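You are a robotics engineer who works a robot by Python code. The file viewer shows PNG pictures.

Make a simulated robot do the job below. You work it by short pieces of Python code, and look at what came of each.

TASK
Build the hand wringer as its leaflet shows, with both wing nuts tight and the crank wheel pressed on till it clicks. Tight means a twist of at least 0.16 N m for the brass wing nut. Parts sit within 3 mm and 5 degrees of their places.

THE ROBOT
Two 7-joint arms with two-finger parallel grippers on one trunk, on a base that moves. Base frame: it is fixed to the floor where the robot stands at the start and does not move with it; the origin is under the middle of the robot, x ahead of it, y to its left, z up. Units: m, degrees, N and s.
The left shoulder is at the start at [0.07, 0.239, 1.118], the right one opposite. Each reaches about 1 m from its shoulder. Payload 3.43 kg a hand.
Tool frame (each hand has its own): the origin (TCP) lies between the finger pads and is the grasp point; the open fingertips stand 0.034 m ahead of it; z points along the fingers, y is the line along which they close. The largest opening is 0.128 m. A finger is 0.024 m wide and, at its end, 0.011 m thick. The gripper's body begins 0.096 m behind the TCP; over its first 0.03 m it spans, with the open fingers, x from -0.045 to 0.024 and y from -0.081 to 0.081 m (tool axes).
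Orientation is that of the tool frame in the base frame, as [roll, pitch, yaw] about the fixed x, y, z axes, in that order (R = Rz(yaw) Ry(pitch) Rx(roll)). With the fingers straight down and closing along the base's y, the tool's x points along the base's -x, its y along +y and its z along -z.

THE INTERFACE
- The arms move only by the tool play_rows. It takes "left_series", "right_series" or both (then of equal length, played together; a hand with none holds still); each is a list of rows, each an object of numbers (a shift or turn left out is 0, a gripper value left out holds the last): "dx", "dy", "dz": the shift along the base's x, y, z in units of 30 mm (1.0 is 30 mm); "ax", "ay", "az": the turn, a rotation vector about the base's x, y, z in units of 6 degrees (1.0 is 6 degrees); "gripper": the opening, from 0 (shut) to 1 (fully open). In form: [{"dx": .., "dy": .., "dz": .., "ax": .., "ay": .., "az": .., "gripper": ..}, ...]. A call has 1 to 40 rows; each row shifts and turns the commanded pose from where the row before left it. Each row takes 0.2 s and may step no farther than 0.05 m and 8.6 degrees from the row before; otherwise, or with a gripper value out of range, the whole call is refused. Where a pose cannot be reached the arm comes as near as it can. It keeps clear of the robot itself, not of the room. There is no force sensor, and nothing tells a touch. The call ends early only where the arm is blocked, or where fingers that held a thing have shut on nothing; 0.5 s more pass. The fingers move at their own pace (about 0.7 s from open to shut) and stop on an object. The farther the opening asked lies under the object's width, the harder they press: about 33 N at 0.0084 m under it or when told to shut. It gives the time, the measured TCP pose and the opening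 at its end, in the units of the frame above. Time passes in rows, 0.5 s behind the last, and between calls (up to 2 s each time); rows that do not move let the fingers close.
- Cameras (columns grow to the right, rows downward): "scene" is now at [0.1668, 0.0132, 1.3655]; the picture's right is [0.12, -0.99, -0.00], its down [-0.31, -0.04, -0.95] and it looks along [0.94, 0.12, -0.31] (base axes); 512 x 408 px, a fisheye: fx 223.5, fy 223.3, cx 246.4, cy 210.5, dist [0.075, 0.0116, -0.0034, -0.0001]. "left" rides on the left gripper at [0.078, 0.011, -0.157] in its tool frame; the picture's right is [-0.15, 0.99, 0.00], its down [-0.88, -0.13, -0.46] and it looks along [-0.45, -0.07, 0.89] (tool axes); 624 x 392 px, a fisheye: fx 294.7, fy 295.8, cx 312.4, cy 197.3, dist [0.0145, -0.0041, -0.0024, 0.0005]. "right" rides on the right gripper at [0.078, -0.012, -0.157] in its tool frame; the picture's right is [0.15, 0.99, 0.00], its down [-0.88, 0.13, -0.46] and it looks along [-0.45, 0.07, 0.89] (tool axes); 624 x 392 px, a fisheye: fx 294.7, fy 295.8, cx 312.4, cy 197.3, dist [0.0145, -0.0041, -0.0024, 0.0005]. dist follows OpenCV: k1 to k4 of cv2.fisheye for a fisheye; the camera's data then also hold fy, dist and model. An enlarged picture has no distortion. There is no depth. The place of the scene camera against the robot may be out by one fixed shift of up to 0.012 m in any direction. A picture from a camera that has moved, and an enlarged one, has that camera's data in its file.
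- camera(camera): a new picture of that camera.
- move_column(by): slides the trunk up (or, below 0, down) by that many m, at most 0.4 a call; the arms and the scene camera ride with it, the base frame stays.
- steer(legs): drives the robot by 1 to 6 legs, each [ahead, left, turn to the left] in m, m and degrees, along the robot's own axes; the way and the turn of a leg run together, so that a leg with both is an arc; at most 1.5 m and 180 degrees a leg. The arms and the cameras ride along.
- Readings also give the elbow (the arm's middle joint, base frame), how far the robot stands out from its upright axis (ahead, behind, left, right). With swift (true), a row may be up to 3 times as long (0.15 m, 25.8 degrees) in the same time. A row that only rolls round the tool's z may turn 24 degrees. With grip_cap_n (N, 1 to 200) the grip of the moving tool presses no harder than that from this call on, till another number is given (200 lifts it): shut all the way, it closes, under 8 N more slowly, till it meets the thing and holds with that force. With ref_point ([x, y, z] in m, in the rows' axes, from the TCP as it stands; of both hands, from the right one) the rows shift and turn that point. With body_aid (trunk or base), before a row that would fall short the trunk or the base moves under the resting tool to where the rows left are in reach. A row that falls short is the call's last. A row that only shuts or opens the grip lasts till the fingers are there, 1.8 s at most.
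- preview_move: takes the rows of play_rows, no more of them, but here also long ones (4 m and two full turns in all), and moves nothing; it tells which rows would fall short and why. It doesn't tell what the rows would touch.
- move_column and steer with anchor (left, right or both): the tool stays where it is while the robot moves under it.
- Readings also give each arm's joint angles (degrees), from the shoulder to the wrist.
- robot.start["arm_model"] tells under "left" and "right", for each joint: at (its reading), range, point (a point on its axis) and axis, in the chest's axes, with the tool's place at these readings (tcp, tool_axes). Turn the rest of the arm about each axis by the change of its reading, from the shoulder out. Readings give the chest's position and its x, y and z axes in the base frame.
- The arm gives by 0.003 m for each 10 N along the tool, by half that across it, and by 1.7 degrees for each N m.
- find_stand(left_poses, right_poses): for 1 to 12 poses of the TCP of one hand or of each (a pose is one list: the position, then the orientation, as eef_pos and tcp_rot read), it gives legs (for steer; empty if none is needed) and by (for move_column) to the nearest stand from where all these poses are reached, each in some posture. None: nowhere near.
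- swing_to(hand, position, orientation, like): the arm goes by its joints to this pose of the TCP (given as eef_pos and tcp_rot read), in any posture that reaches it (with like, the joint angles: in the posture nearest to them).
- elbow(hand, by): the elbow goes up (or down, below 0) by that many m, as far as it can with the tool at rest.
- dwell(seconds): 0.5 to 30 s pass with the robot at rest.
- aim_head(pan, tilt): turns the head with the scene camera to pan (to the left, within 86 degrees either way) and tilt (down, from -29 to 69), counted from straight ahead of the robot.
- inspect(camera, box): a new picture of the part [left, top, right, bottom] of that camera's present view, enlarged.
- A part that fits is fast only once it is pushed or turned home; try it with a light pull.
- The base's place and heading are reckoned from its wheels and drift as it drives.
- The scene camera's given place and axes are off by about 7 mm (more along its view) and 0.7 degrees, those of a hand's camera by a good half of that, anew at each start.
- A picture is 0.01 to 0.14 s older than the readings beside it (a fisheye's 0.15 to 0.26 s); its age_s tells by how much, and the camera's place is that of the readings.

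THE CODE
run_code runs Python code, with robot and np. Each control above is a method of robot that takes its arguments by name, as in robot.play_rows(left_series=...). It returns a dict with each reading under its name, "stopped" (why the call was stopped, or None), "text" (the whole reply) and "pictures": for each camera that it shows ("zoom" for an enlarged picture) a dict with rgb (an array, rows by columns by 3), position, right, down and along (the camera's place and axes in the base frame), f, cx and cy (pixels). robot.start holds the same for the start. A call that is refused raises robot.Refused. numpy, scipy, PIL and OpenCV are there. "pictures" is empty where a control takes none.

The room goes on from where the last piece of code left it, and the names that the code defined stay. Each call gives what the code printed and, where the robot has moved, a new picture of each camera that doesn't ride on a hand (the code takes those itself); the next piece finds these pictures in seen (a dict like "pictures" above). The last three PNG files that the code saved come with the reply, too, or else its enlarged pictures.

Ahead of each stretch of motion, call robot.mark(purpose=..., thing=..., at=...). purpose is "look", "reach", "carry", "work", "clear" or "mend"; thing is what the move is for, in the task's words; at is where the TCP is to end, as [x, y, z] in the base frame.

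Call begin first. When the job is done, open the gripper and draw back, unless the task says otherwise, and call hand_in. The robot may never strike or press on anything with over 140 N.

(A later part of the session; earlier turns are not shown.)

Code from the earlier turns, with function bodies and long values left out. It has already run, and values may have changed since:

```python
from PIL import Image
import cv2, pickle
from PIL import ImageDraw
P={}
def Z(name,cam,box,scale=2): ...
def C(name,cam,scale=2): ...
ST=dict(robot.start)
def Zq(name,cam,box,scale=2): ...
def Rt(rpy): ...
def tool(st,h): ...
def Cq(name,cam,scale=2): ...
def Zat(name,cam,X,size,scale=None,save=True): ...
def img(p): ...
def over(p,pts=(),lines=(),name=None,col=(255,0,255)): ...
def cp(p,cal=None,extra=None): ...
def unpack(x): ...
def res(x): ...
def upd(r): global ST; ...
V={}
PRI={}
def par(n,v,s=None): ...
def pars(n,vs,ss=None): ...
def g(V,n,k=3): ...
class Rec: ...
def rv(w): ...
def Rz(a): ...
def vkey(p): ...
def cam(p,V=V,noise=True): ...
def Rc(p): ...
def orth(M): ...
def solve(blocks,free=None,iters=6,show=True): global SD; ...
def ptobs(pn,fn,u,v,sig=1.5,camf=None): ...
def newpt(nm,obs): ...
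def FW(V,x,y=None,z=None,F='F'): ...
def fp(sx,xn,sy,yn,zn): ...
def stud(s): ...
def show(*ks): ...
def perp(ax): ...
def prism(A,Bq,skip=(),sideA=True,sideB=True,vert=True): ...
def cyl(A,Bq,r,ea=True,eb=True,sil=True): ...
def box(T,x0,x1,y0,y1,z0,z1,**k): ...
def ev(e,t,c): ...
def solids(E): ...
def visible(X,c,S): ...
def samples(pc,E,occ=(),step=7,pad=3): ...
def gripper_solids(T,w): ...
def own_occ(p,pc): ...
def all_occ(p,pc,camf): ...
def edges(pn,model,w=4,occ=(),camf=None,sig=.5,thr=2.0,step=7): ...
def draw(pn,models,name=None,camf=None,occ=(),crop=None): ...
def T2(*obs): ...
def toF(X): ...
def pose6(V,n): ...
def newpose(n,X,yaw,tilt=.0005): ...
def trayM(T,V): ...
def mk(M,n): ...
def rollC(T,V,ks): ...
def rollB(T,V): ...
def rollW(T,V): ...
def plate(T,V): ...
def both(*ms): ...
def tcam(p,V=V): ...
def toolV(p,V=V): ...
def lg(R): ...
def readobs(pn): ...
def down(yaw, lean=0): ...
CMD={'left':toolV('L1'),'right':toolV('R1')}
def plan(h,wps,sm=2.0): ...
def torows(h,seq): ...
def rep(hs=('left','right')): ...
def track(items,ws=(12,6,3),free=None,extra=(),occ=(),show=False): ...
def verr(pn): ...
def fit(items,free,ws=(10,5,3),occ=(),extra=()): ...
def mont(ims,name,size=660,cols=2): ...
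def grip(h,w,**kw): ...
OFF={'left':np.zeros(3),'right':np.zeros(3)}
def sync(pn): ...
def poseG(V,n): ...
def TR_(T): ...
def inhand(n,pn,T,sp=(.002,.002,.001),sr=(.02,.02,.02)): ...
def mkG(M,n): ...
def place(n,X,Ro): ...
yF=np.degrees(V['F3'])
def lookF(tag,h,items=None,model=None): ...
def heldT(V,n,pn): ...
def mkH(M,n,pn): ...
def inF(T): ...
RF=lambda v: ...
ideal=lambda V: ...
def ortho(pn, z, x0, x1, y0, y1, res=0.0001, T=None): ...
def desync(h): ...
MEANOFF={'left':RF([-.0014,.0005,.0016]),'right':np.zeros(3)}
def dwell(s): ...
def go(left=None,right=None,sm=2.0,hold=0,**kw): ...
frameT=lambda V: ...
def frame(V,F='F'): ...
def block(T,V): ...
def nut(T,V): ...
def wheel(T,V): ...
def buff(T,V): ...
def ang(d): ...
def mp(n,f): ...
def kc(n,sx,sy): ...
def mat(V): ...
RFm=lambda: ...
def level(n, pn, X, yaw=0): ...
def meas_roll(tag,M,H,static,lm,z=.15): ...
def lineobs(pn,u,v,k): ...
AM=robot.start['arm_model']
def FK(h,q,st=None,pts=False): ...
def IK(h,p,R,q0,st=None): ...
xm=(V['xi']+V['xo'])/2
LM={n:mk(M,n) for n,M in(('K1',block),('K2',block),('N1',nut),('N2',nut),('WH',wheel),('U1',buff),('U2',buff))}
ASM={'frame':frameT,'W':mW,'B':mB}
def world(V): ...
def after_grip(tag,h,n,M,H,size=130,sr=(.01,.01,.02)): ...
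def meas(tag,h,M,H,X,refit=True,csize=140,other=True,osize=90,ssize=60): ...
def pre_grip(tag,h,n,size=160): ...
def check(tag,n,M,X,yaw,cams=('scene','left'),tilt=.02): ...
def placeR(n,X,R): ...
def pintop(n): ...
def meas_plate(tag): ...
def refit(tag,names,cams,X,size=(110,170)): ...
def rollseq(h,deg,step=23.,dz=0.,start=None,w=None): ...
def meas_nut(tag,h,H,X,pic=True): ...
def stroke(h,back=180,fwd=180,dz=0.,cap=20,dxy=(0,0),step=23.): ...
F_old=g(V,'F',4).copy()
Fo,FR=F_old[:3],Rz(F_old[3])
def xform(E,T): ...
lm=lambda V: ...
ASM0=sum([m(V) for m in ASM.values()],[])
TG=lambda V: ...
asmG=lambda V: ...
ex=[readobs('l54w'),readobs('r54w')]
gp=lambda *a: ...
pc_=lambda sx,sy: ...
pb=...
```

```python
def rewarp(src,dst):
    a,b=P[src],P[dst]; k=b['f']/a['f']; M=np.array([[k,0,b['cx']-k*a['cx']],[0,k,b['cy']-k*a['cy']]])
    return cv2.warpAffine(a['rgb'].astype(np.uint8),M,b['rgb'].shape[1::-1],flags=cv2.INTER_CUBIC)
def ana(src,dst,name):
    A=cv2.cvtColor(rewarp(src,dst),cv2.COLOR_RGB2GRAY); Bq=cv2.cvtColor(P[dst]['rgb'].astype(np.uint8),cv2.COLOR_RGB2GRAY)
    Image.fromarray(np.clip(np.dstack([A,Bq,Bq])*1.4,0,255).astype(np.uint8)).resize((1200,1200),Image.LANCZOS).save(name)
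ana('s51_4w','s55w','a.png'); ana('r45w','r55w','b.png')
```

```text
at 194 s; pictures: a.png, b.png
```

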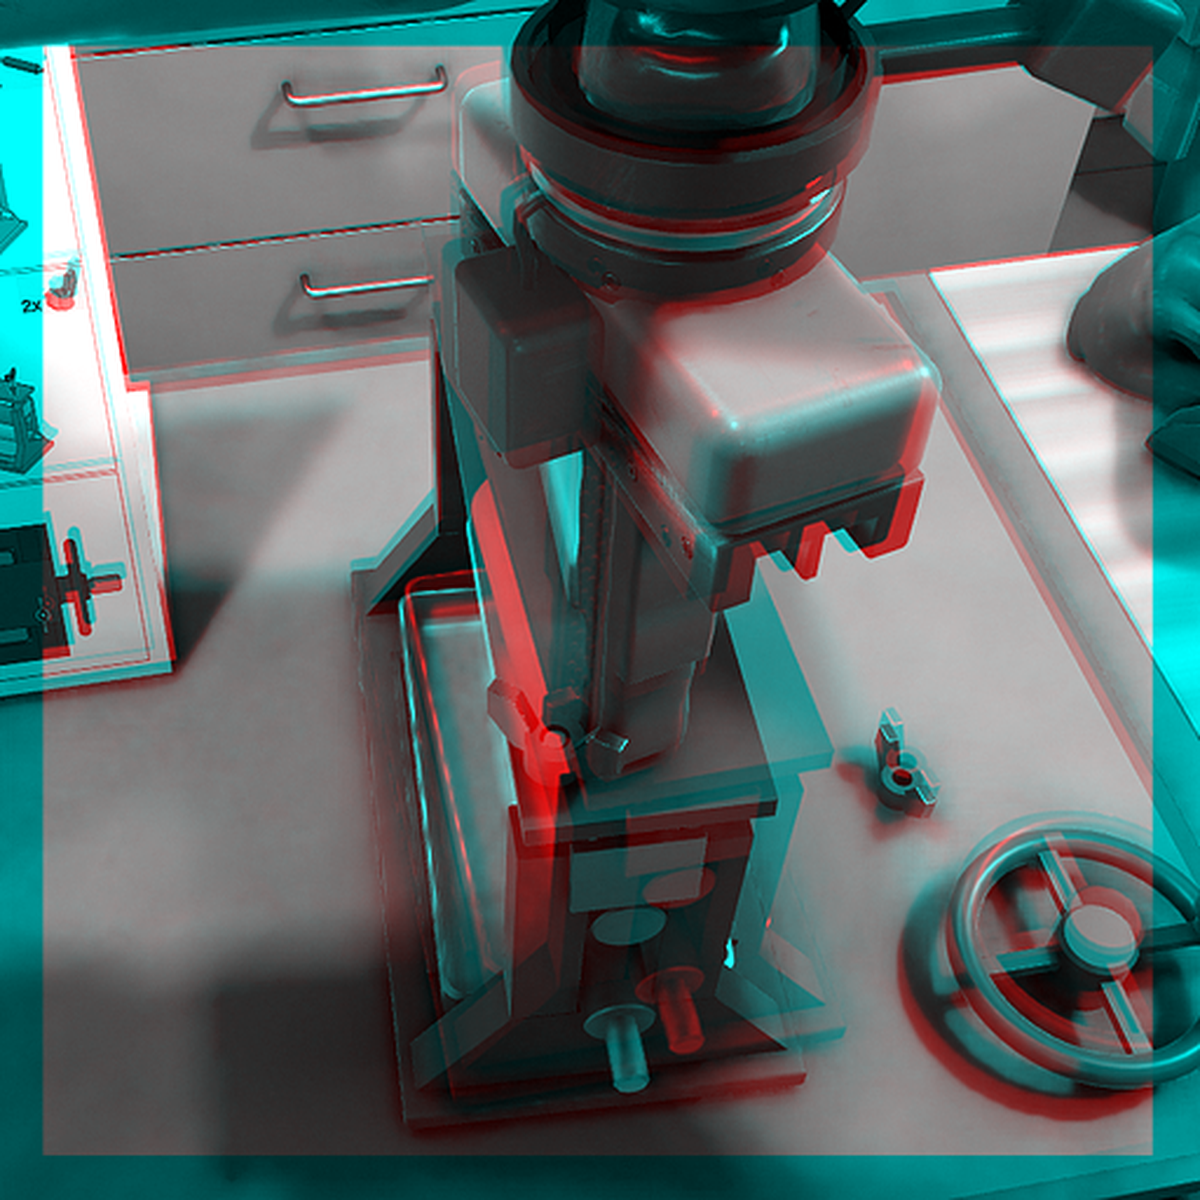

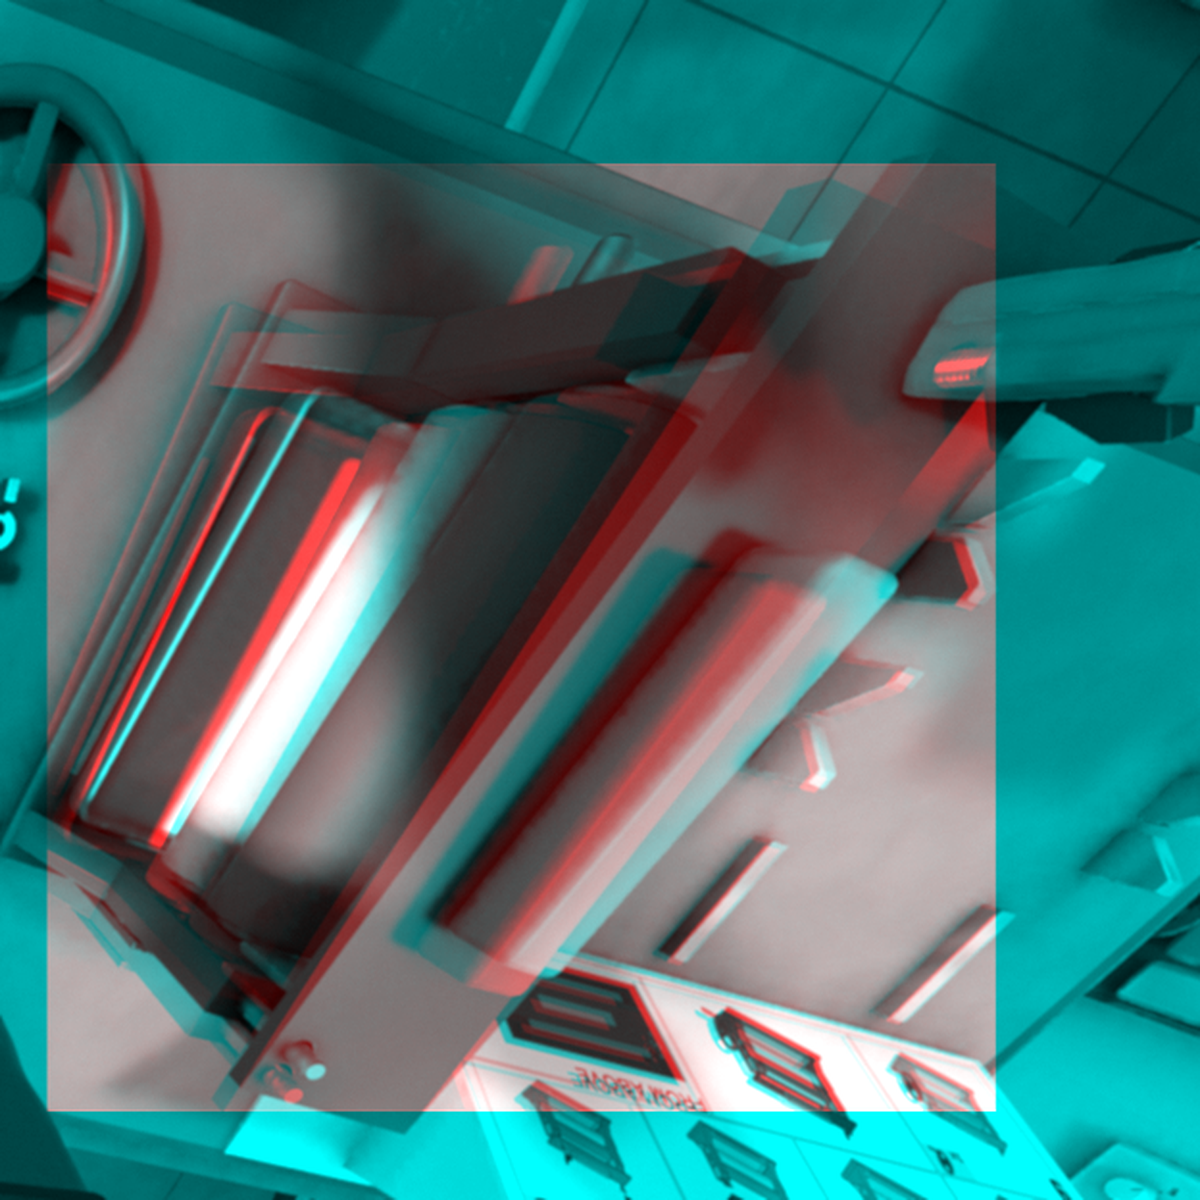

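```python
LM0=lm(V); pars('BD',[-.005,.0015,0],[.02,.02,.05])
TB=lambda V:(lambda X:(np.array(X)-Fo)@Rz(V['BD2']).T+Fo+[V['BD0'],V['BD1'],0])
lmB=lambda V:xform(LM0,TB(V))
for i in(4,5): par(f'G{i}',0,.0001)
par('G2',Fo[2],.0001)
ex=[readobs('l55w'),readobs('r55w')]; Zat('s55n','scene',TG(V)(stud(-1)(V)),45,save=False); Zat('s55L','scene',FW(V,-.15,.5,0),130,save=False); Zat('s55R','scene',FW(V,-.1,-.2,0),100,save=False)
frG=lambda V:xform(FR0,TG(V)); FR0=frameT(V)
nm=('l55w','s55w','r55w','r55m','s55L','s55R')
track([(n,both(lmB,frG)) for n in nm],ws=(14,10,6,4,2.5),free=lambda k:k.startswith(('BD','G')),occ=asmG(V),extra=ex)
print('board',g(V,'BD')[:2]@FR[:2,:2]*1000,np.degrees(V['BD2']),'frame',inF(pose6(V,'G')))
for n in('l55w','s55w','r55w'): print(n,g(V,vkey(P[n]),6)*1000)
draw('s55w',[lmB,asmG],'a.png');draw('r55w',[lmB,asmG],'b.png');draw('s55L',[lmB],'c.png')
```

```text
[('l55w', 199, 0.25), ('s55w', 292, 0.29), ('r55w', 256, 0.33), ('r55m', 387, 0.44), ('s55L', 61, 0.11), ('s55R', 336, 0.29)]
board [-4.3736  2.503 ] -0.30987534440883696 frame (array([-8.47,  9.2 , -0.01]), array([ 0.  , -0.  , -3.88]))
l55w [-0.2402  0.0238  0.2113  2.4295  1.1294  0.454 ]
s55w [ 0.5618 -1.0758 -0.1179 -0.4439  0.3616  0.2586]
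r55w [-0.6715  0.5116  0.6462 -0.7513 -0.2695 -0.3245]
at 194 s; pictures: a.png, b.png, c.png
```

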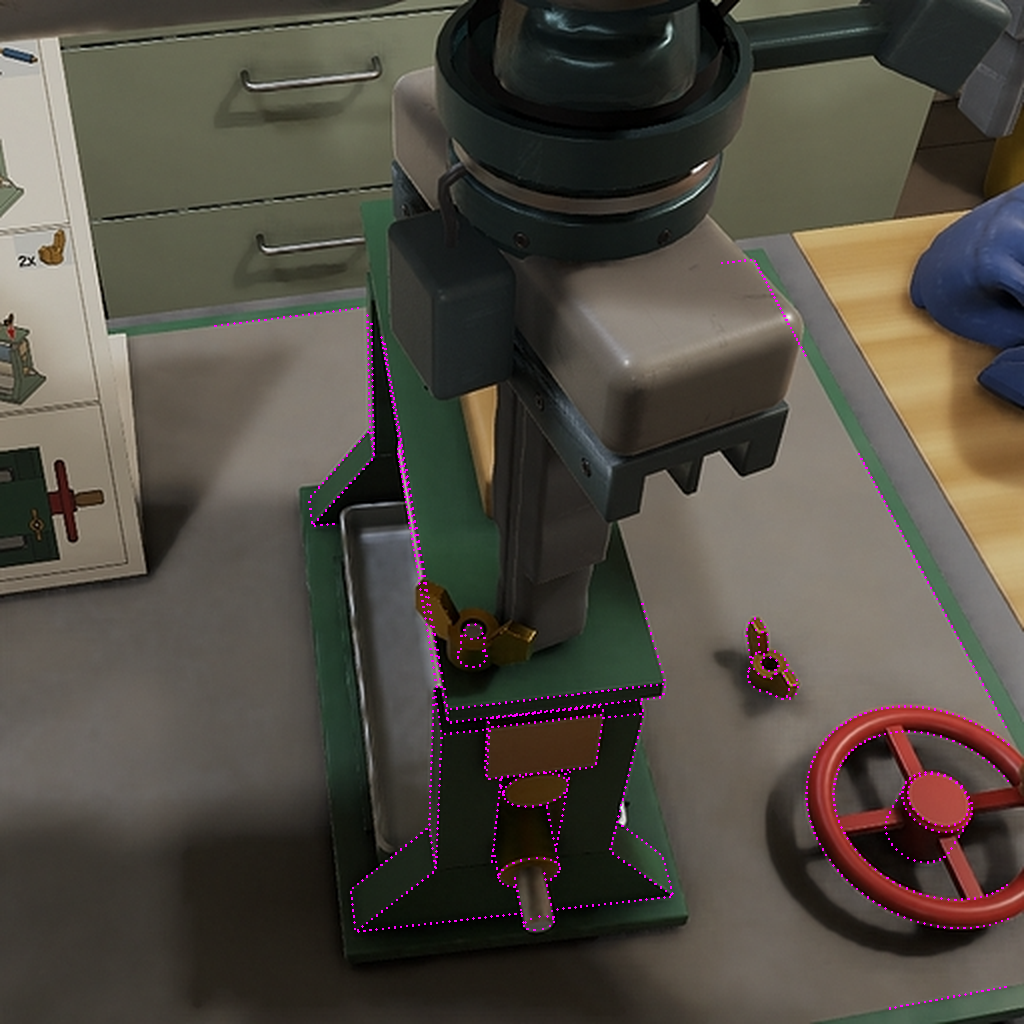

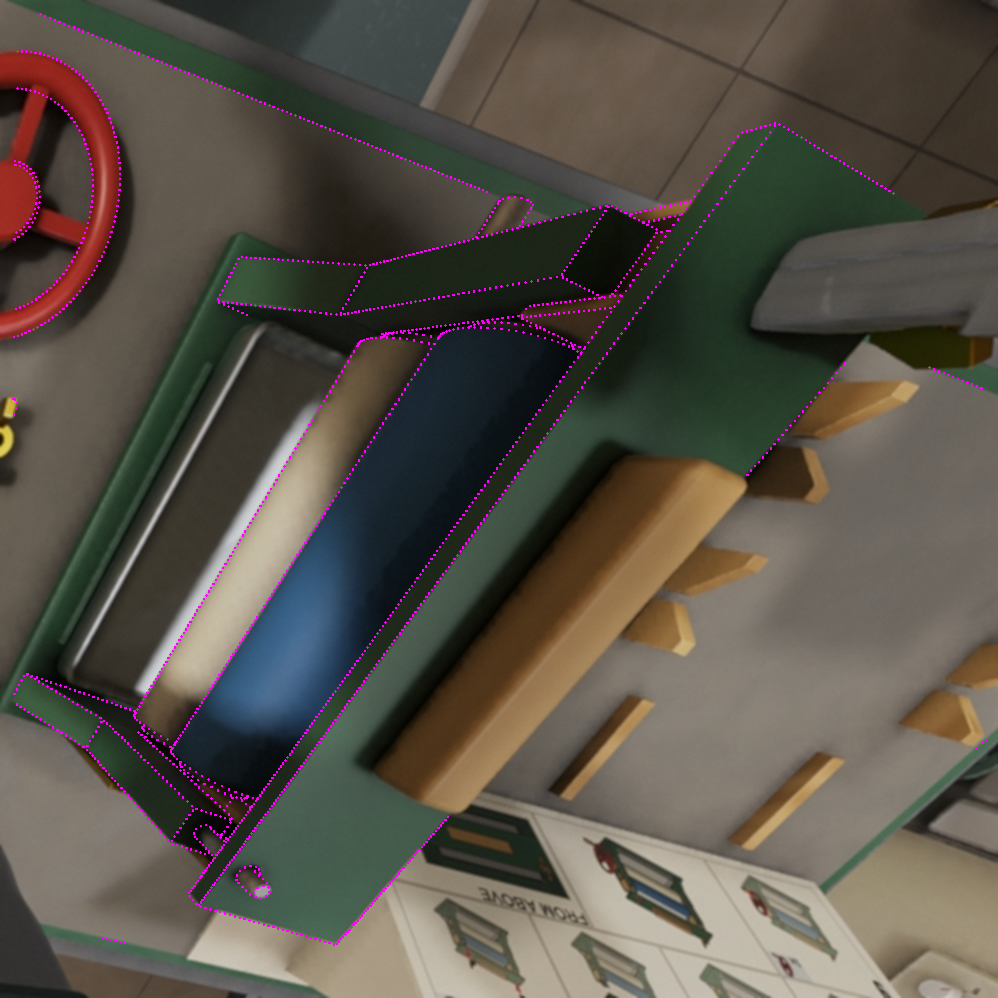

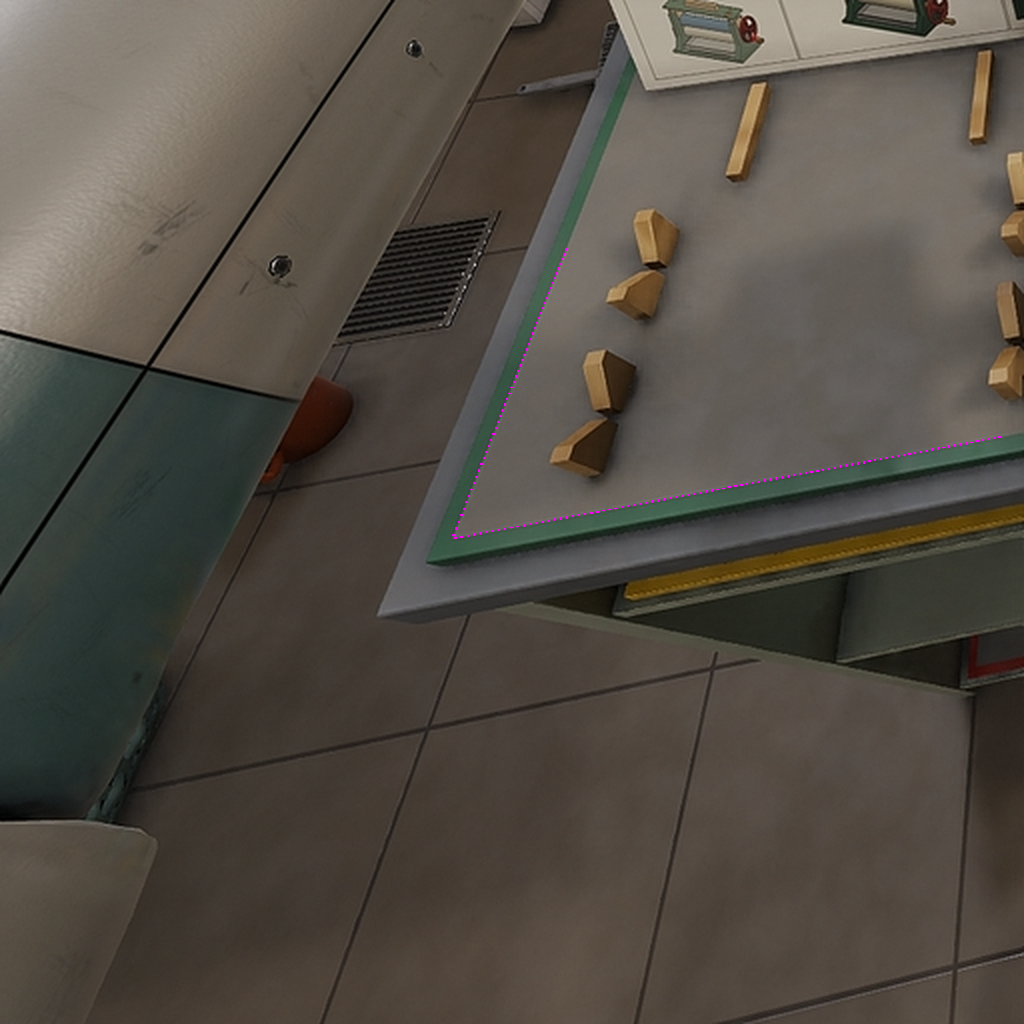

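```python
VOLD=dict(V)
tg=TG(VOLD); tb_=TB(VOLD); dG=VOLD['G3']-VOLD['F3']
def setp(k,v):
    V[k]=float(v); PRI[k]=(float(v),PRI[k][1])
for n in ['AW','AB','AK1','AK2','AP','AU1']:
    X=tg(g(VOLD,n))
    for i in range(3): setp(f'{n}{i}',X[i])
    setp(n+'3',VOLD[n+'3']+dG)
for n in ['N1','WH','MT']:
    X=tb_(g(VOLD,n))
    for i in range(3): setp(f'{n}{i}',X[i])
    setp(n+'3',VOLD[n+'3']+VOLD['BD2'])
for i in range(4): setp(f'F{i}',VOLD[f'G{i}'])
yF=np.degrees(V['F3']); sN=stud(-1)(V); sFar=stud(1)(V); print(yF,sN,sFar)
C('s56f','scene'); C('l56f','left'); C('r56f','right')
draw('s56f',[world,ideal],'s56f.png');draw('l56f',[world],'l56f.png');draw('r56f',[world,ideal],'r56f.png'); rep()
```

```text
13.518514234682135 [ 0.7265 -0.1323  1.1029] [ 0.9619 -0.1271  1.1029]
193.9 left F [-0.1085  0.0018  0.2232] err mm [-0.  -1.  -1.5] deg [ 0.1   0.03 -0.  ] w 0.0 q [90.2, 0.9, -79.5, 109.5, 93.6, -98.6, -149.8]
193.9 right F [ 0.0844 -0.2373  0.2742] err mm [-0.5  1.7 -0.8] deg [-0.14  0.18 -0.29] w 0.042 q [112.0, 55.1, -103.4, 98.6, -77.1, 93.0, -143.4]
at 194 s; pictures: s56f.png, l56f.png, r56f.png
```

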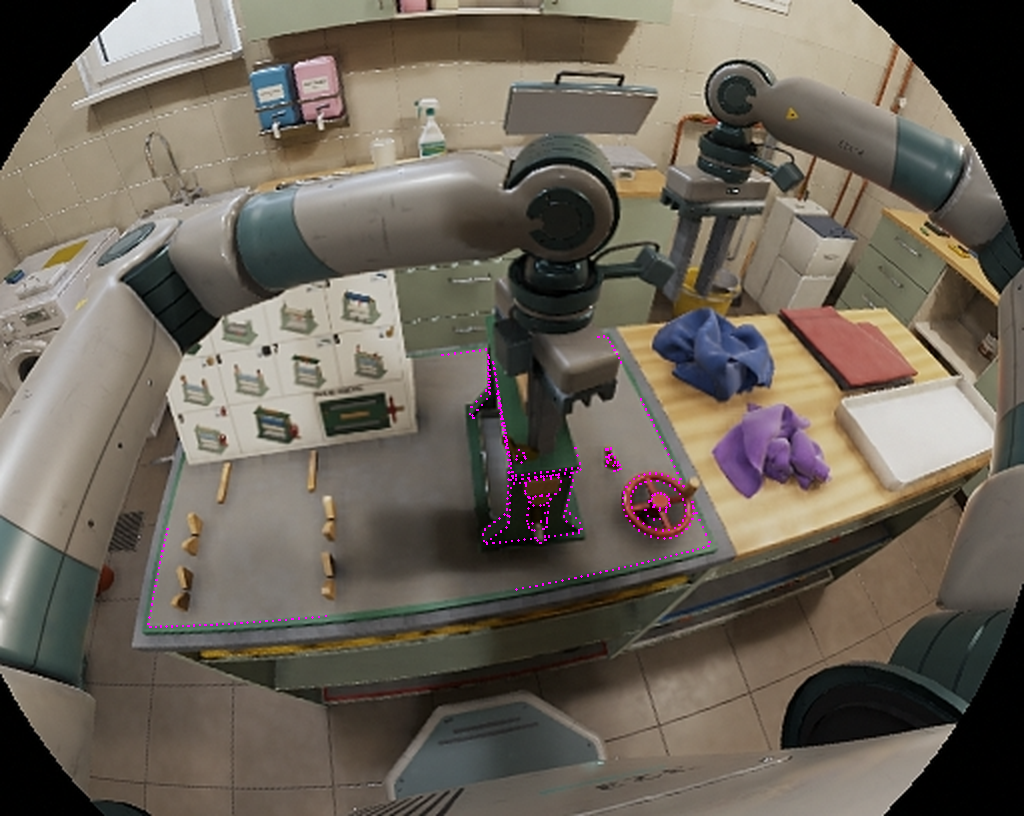

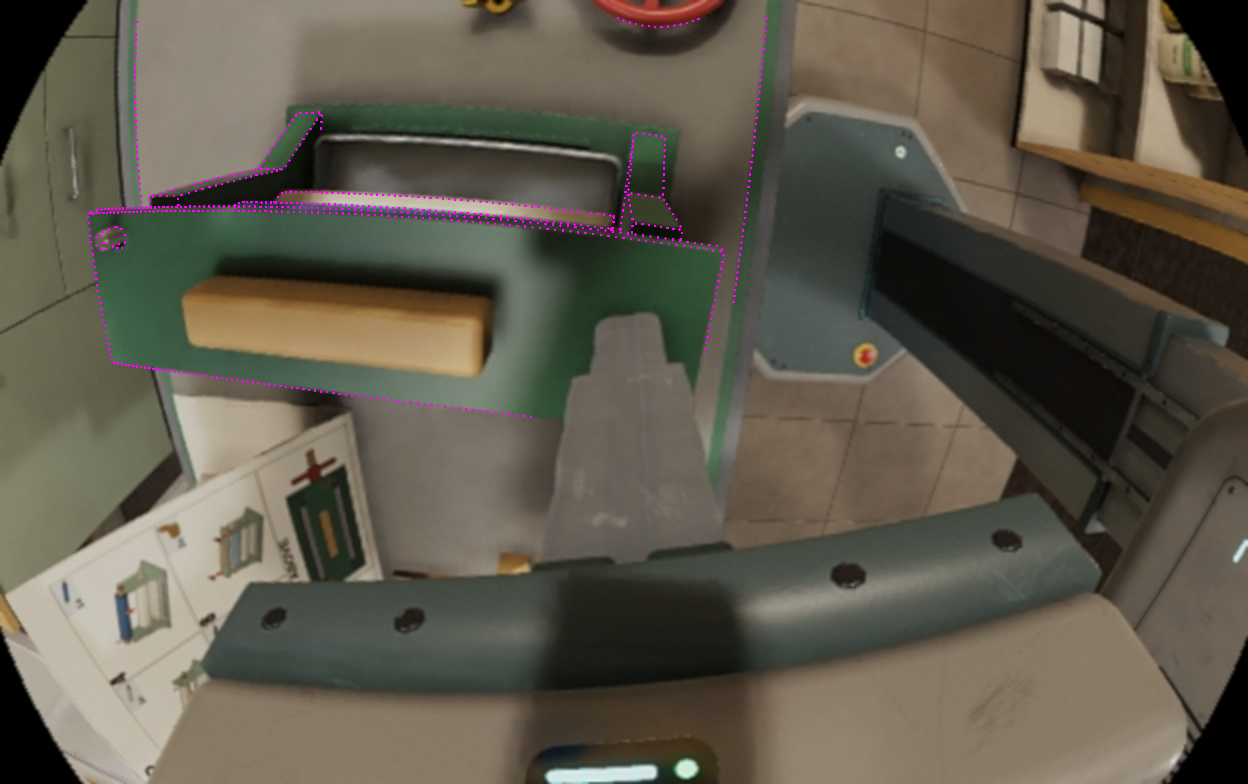

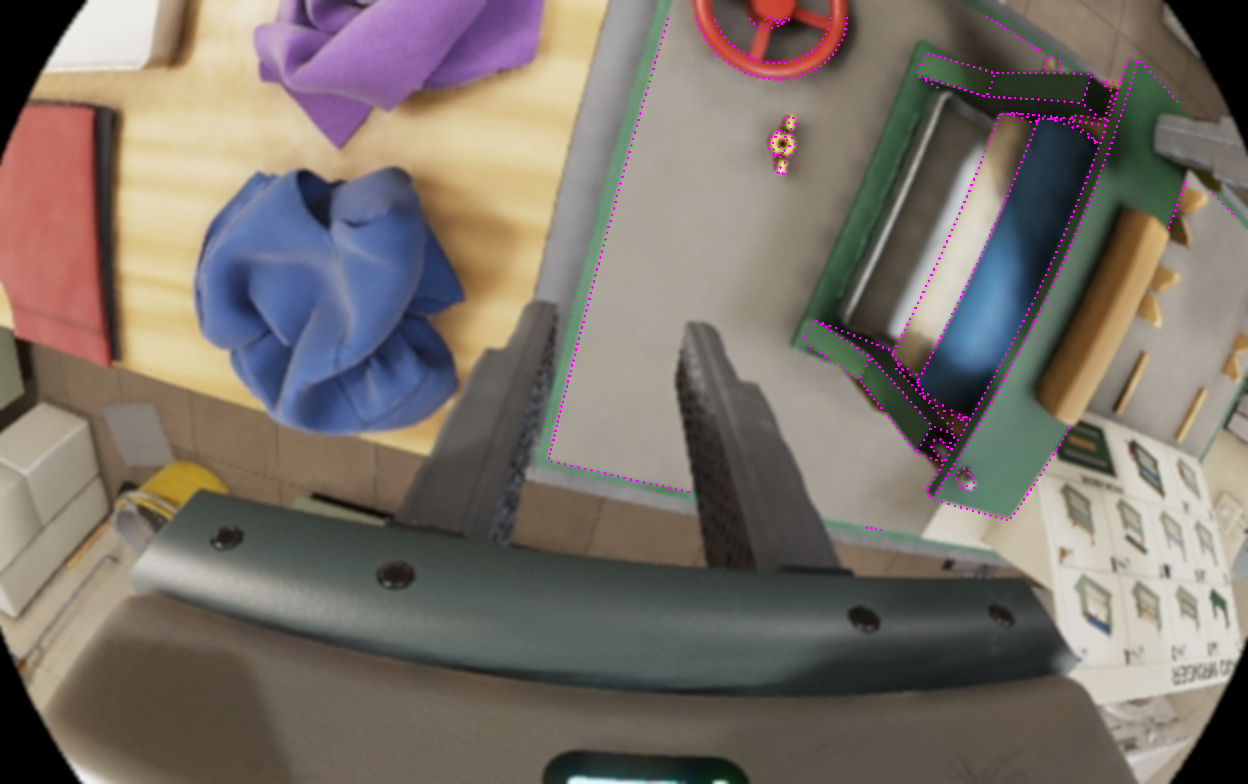

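```python
X=FW(V,0,-.045,.02)
Zat('l56t','left',X,200,save=False); Zat('r56t','right',X,190,save=False)
Zat('l56w','left',CMD['left'][0]+CMD['left'][1]@[.03,0,.03],392,save=False); Zat('r56w','right',FW(V,0,-.1,.02),392,save=False); Zat('s56w','scene',FW(V,0,-.02,.1),150,save=False)
ex=[readobs('l56t'),readobs('r56t')]
its=[(n,world) for n in('l56t','r56t','l56w','r56w','s56w')]
track(its,ws=(6,3,2.5),extra=ex)
verr('l56t'); verr('r56t')
ASM['frame']=frame
newpose('AT',FW(V,-.0013,0,0),yF,tilt=.0005); PRI['AT2']=(V['AT2'],.0002)
mT=mk(trayM,'AT')
fit([('l56t',mT),('r56t',mT)],['AT'],ws=(8,4,3),occ=world(V)); print(inF(pose6(V,'AT')))
draw('l56t',[world,mT],'a.png'); draw('r56t',[world,mT],'b.png')
ASM['frame']=frameT
```

```text
[('l56t', 617, 0.43), ('r56t', 868, 0.5), ('l56w', 454, 0.36), ('r56w', 302, 0.75), ('s56w', 497, 0.32)]
l56t tool F [-0.1092  0.0019  0.2242] vis-cmd mm [-0.75 -0.9  -0.47] deg [ 0.25  0.02 -0.05]
r56t tool F [ 0.0863 -0.2385  0.2733] vis-cmd mm [ 1.49  0.53 -1.75] deg [ 0.08  0.23 -0.38]
[('l56t', 120, 1.09), ('r56t', 100, 0.28)]
(array([-1.37,  1.08,  0.4 ]), array([-0.  , -0.  , -0.45]))
at 194 s; pictures: a.png, b.png
```

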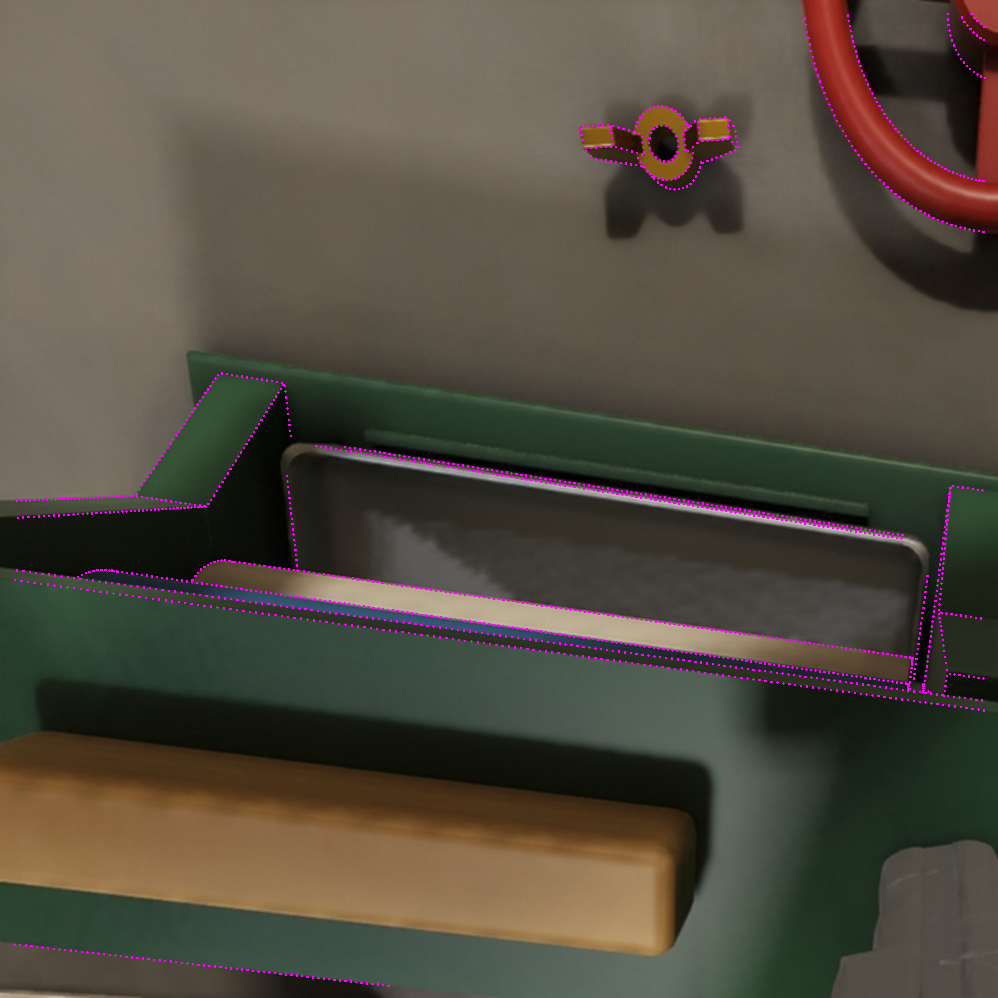

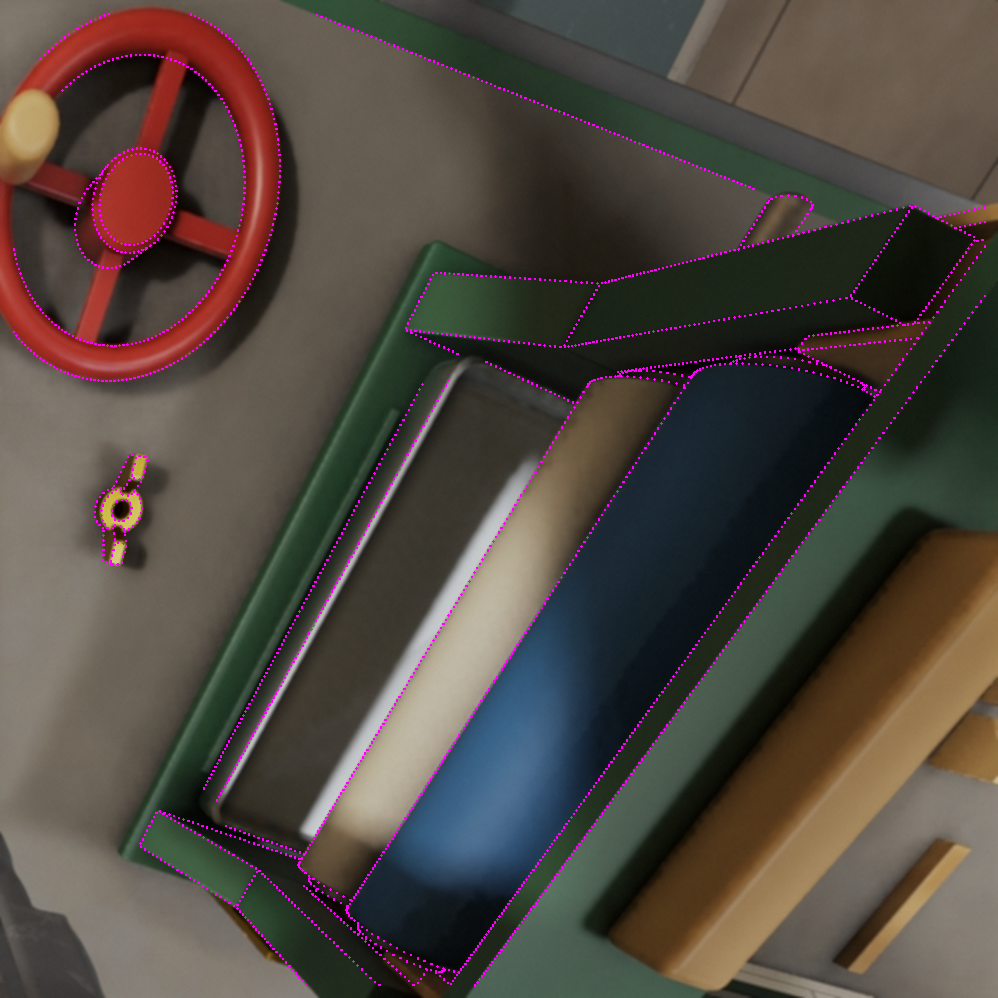

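```python
ims=[]
for x0,x1 in((.085,.115),(-.115,-.085)):
    im=ortho('l56t',.0195,x0,x1,-.065,-.035,res=.00005); a=np.clip(np.array(im)*1.8,0,255).astype(np.uint8); im=Image.fromarray(a); d=ImageDraw.Draw(im)
    for x in(.1,-.1): d.line([0,(x1-x)/.00005,600,(x1-x)/.00005],fill=(255,0,255))
    d.line([(-.035+.055)/.00005,0,(-.035+.055)/.00005,600],fill=(255,0,255)); ims.append(im)
mont(ims,'a.png')
Zat('s56n','scene',sN,60,save=False)
newpose('AN2',FW(V,-xm,.025,.19915),yF+54,tilt=.0005)
mN=mk(nut,'AN2')
im=img(P['s56n']); im=Image.fromarray(np.clip(np.array(im)*2.0,0,255).astype(np.uint8))
mont([im,draw('s56n',[world,mN])],'b.png')
```

```text
at 194 s; pictures: a.png, b.png
```

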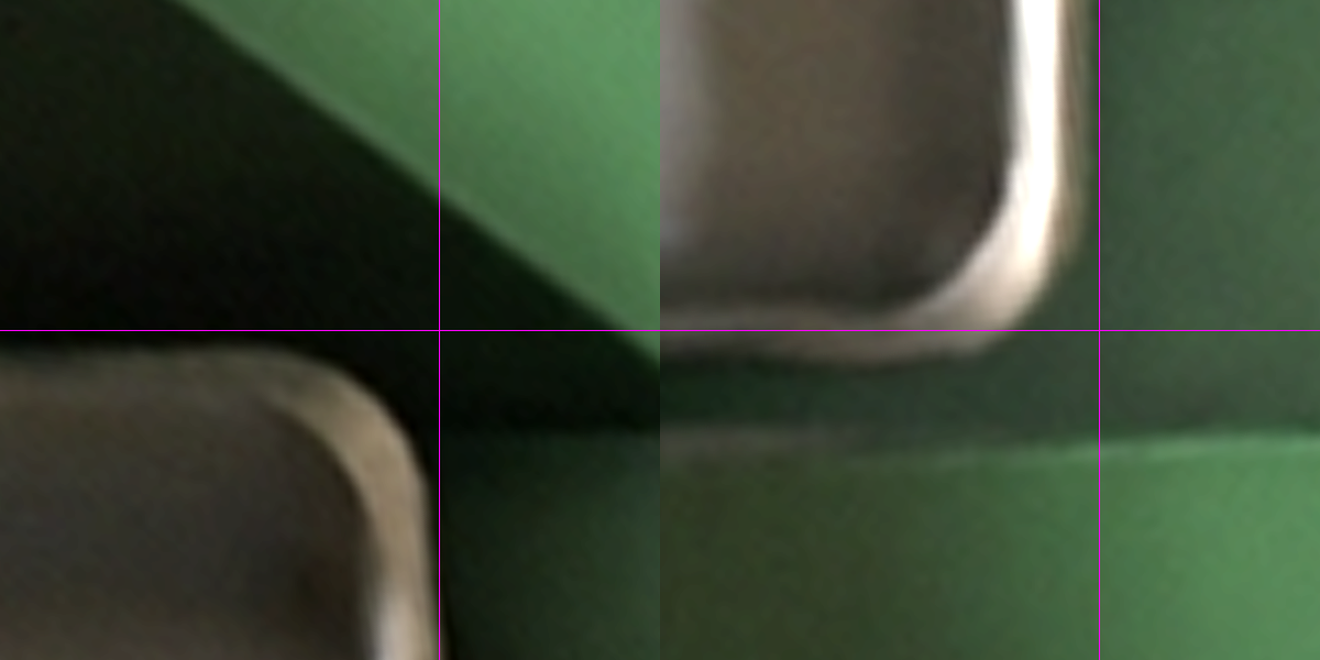

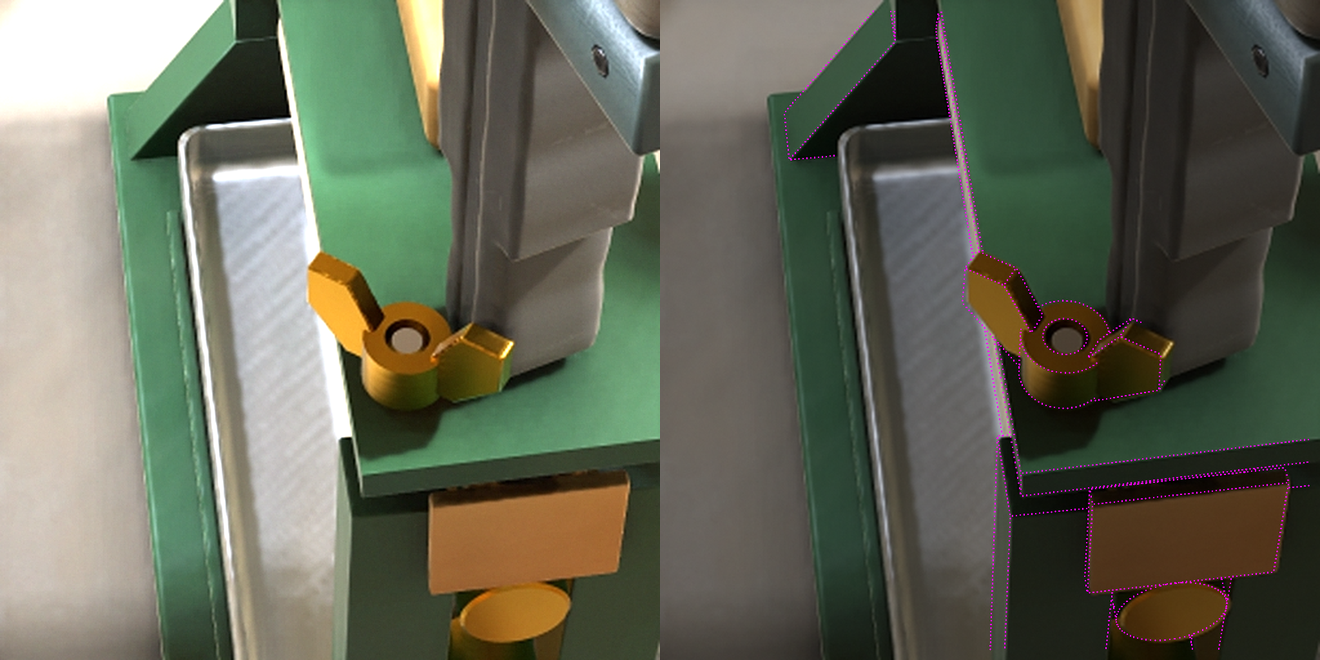

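```python
Zat('s56m','scene',sN,36,save=False)
track([('s56n',world),('s56w',world),('s56m',world)],ws=(4,2.5),occ=mN(V))
ax=lambda V:(g(V,'AN2')-sN)[:2]/.0002
fit([('s56n',mN),('s56m',mN)],['AN2'],ws=(5,3,2.5),occ=world(V),extra=[ax]); print(inF(pose6(V,'AN2')))
draw('s56m',[world,mN],'a.png')
refit('56',['AP'],('scene','left','right'),FW(V,0,0,.18),size=(110,330))
```

```text
[('s56n', 444, 0.88), ('s56w', 484, 0.63), ('s56m', 449, 0.74)]
[('s56n', 113, 0.61), ('s56m', 118, 0.66)]
(array([-115.06,   24.85,  199.15]), array([-0.  ,  0.  , 53.13]))
[('s56qw', 380, 0.32), ('l56qw', 273, 0.3), ('r56qw', 455, 0.29)]
[('s56q', 210, 0.44), ('s56qw', 377, 0.35), ('l56q', 218, 0.44), ('l56qw', 272, 0.37), ('r56q', 228, 0.5), ('r56qw', 451, 0.37)]
[('s56q', 121, 0.52), ('l56q', 94, 0.67), ('r56q', 72, 0.16)]
AP (array([ -0.08,   0.66, 185.38]), array([-1.97,  0.04,  0.15]))
at 194 s; pictures: a.png, c.png
```

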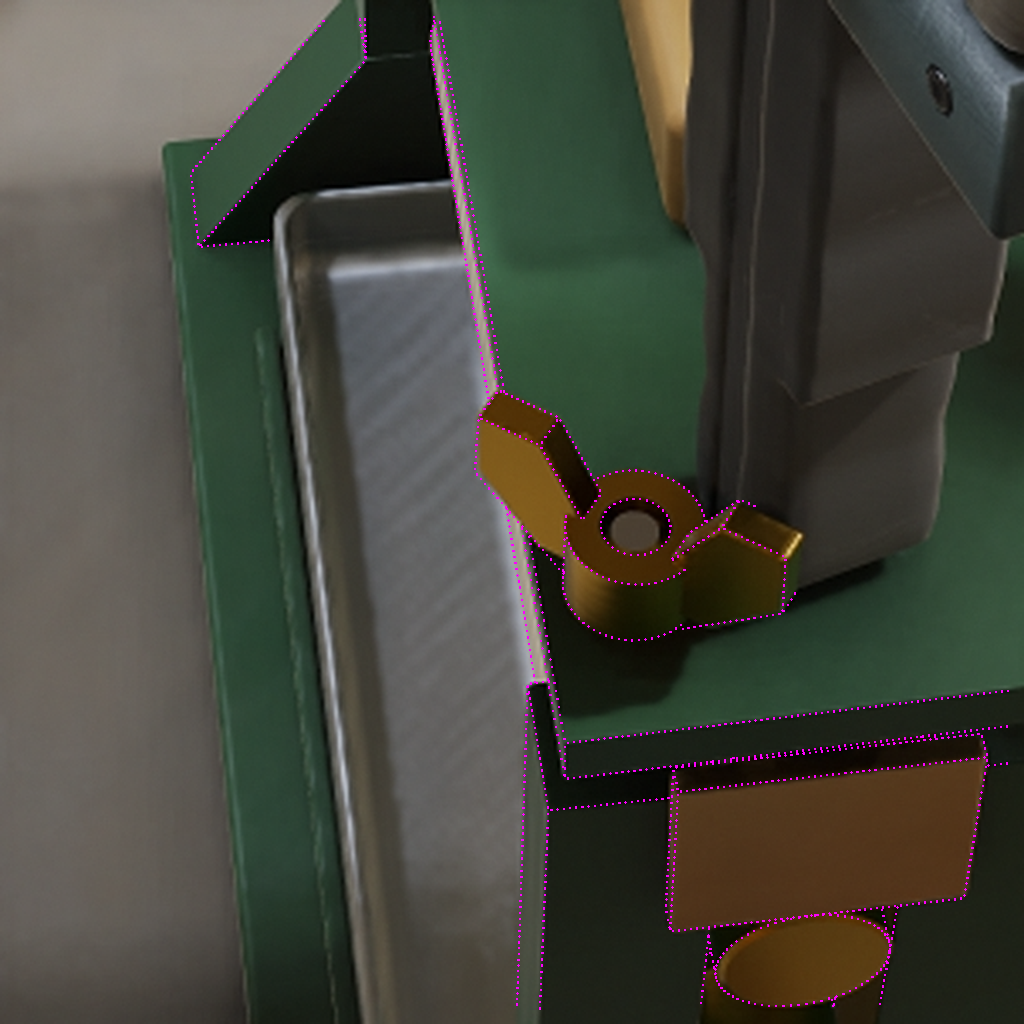

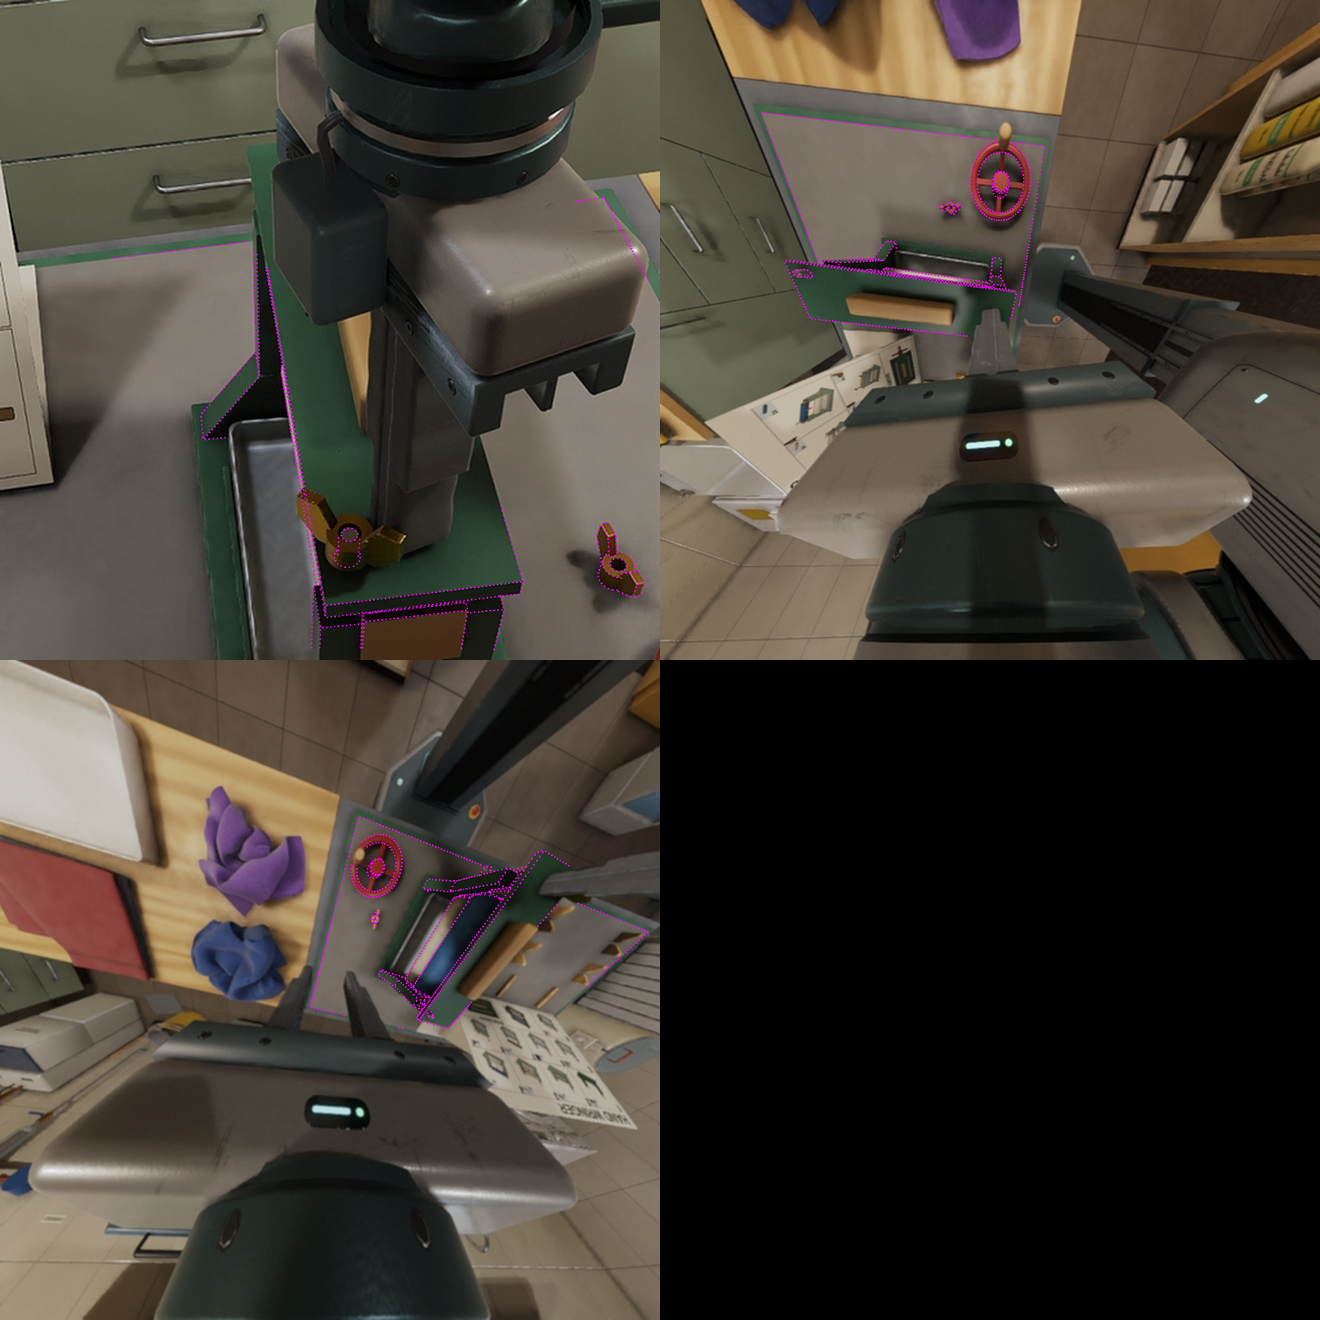

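```python
print(AM['right']['range'],AM['left']['range'])
print('N1',inF(pose6(V,'N1')),'WH',inF(pose6(V,'WH')))
q0=np.array(ST['right_joint angles'])
for y in(60,40,20,-40,-100,-160,-220,-260,-280):
    q0,e=IK('right',sFar+[0,0,.03],down(yF+y),q0); print(y,q0.round(0),round(e,2))
print(MEANOFF,OFF)
print(ST['text'][-900:])
```

```text
[[-66.0, 170.0], [-23.0, 147.0], [-147.0, 147.0], [2.0, 144.0], [-164.0, 164.0], [-115.0, 115.0], [-172.0, 172.0]] [[-66.0, 170.0], [-23.0, 147.0], [-147.0, 147.0], [2.0, 144.0], [-164.0, 164.0], [-115.0, 115.0], [-172.0, 172.0]]
N1 (array([ -10.27, -146.59,   -0.22]), array([-0.  , -0.  , 10.99])) WH (array([-102.03, -192.13,   18.81]), array([ -0.01,  -0.  , -86.37]))
60 [  91.   32.  -80.   93.  -90.   99. -172.] 6.37
40 [  91.   32.  -80.   92.  -89.   99. -155.] 0.0
20 [  91.   31.  -81.   92.  -90.   99. -134.] 0.0
-40 [ 91.  31. -81.  92. -89. 100. -74.] 0.01
-100 [ 91.  31. -82.  91. -89. 100. -15.] 0.01
-160 [ 92.  31. -82.  91. -88.  99.  45.] 0.01
-220 [ 92.  31. -83.  91. -87.  98. 105.] 0.01
-260 [ 92.  32. -83.  92. -87.  98. 145.] 0.01
-280 [ 93.  32. -83.  92. -87.  97. 165.] 0.0
{'left': array([-0.003 , -0.0004,  0.0015]), 'right': array([-0.0018,  0.0008,  0.0012])} {'left': array([0., 0., 0.]), 'right': array([-0.0018,  0.0008,  0.0012])}
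time_s: 193.9
left_eef_pos: [0.7383, -0.1533, 1.1281]
left_tcp_rot: [179.3, -0.9, -60.4]
left_gripper_width: 0.0
left_joint angles: [90.2, 0.9, -79.5, 109.5, 93.6, -98.6, -149.8]
left_elbow: [0.7034, 0.1837, 1.3091]
right_eef_pos: [0.9817, -0.3407, 1.1791]
right_tcp_rot: [-179.9, -0.2, -155.9]
right_gripper_width: 0.042
right_joint angles: [112.0, 55.1, -103.4, 98.6, -77.1, 93.0, -143.4]
right_elbow: [0.7856, -0.615, 1.3949]
trunk travel left (down, up): [-0.78, 0.16]
robot x, y, heading: [0.2941, -0.1736, 18.1]
stands out: [0.655, 0.299, 0.3, 0.655]
chest position: [0.3033, -0.176, 1.2999]
chest axes: [[0.9494, 0.314, -0.0041], [-0.314, 0.9494, 0.0019], [0.0045, -0.0005, 1.0]]
head pan, tilt: [-12.0, 49.9]
at 194 s; pictures: none, as the robot has not moved
```

```python
sync('l56t'); sync('r56t')
ASM['AN2']=mN
yN=np.degrees(V['AN23']); y1=np.degrees(V['N13'])
p0=CMD['left'][0]; pN=g(V,'AN2'); p1=g(V,'N1')
robot.mark(purpose='mend',thing='near wing nut',at=[float(x) for x in pN+[0,0,.025]])
go(left=[dict(p=p0+RF([.0005,-.0015,.034]),v=.012),dict(p=p0+RF([0,.002,.036]),T=1),dict(p=pN+[0,0,.058],R=down(yN+180),w=.042),dict(p=pN+[0,0,.052],T=1)],
   right=[dict(p=p1+RF([0,-.012,.16]),R=down(y1),v=.025),dict(p=p1+[0,0,.062],v=.015)],hold=1,grip_cap_n=20)
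pre_grip('57','left','AN2',140); im1=draw('l57',[world])
bl=pre_grip('57','right','N1',140)
fit([('r57',LM['N1'])],['N1'],ws=(6,3)); print(inF(pose6(V,'N1')))
mont([im1,draw('r57',[world])],'a.png')
```

```text
cum offset [-0.5 -0.2 -1.3]
cum offset [-0.2  2.6 -0.1]
199.3 left F [-0.1163  0.0245  0.2535] err mm [-1.3 -0.4  2.3] deg [ 0.02 -0.14  0.25] w 0.0423 q [101.2, 4.0, -85.7, 112.1, 101.9, -90.5, -22.8]
199.3 right F [-0.0113 -0.1463  0.0622] err mm [-1.1  0.3  0.4] deg [-0.14  0.18 -0.  ] w 0.042 q [93.9, 52.0, -111.3, 120.0, -97.4, 73.2, -117.5]
[('l57w', 411, 0.43)]
[('l57', 543, 1.38), ('l57w', 411, 0.5)]
l57 tool F [-0.1165  0.0237  0.2517] vis-cmd mm [-1.4  -1.16  0.58] deg [-0.01 -0.06  0.21]
[('r57w', 426, 0.4)]
[('r57', 197, 0.62), ('r57w', 422, 0.44)]
r57 tool F [-0.0104 -0.147   0.0613] vis-cmd mm [-0.17 -0.37 -0.47] deg [-0.17  0.12  0.08]
[('r57', 152, 0.49)]
(array([ -10.23, -146.55,   -0.28]), array([ 0.  ,  0.  , 10.84]))
at 199 s; pictures: scene, b.png, a.png
```

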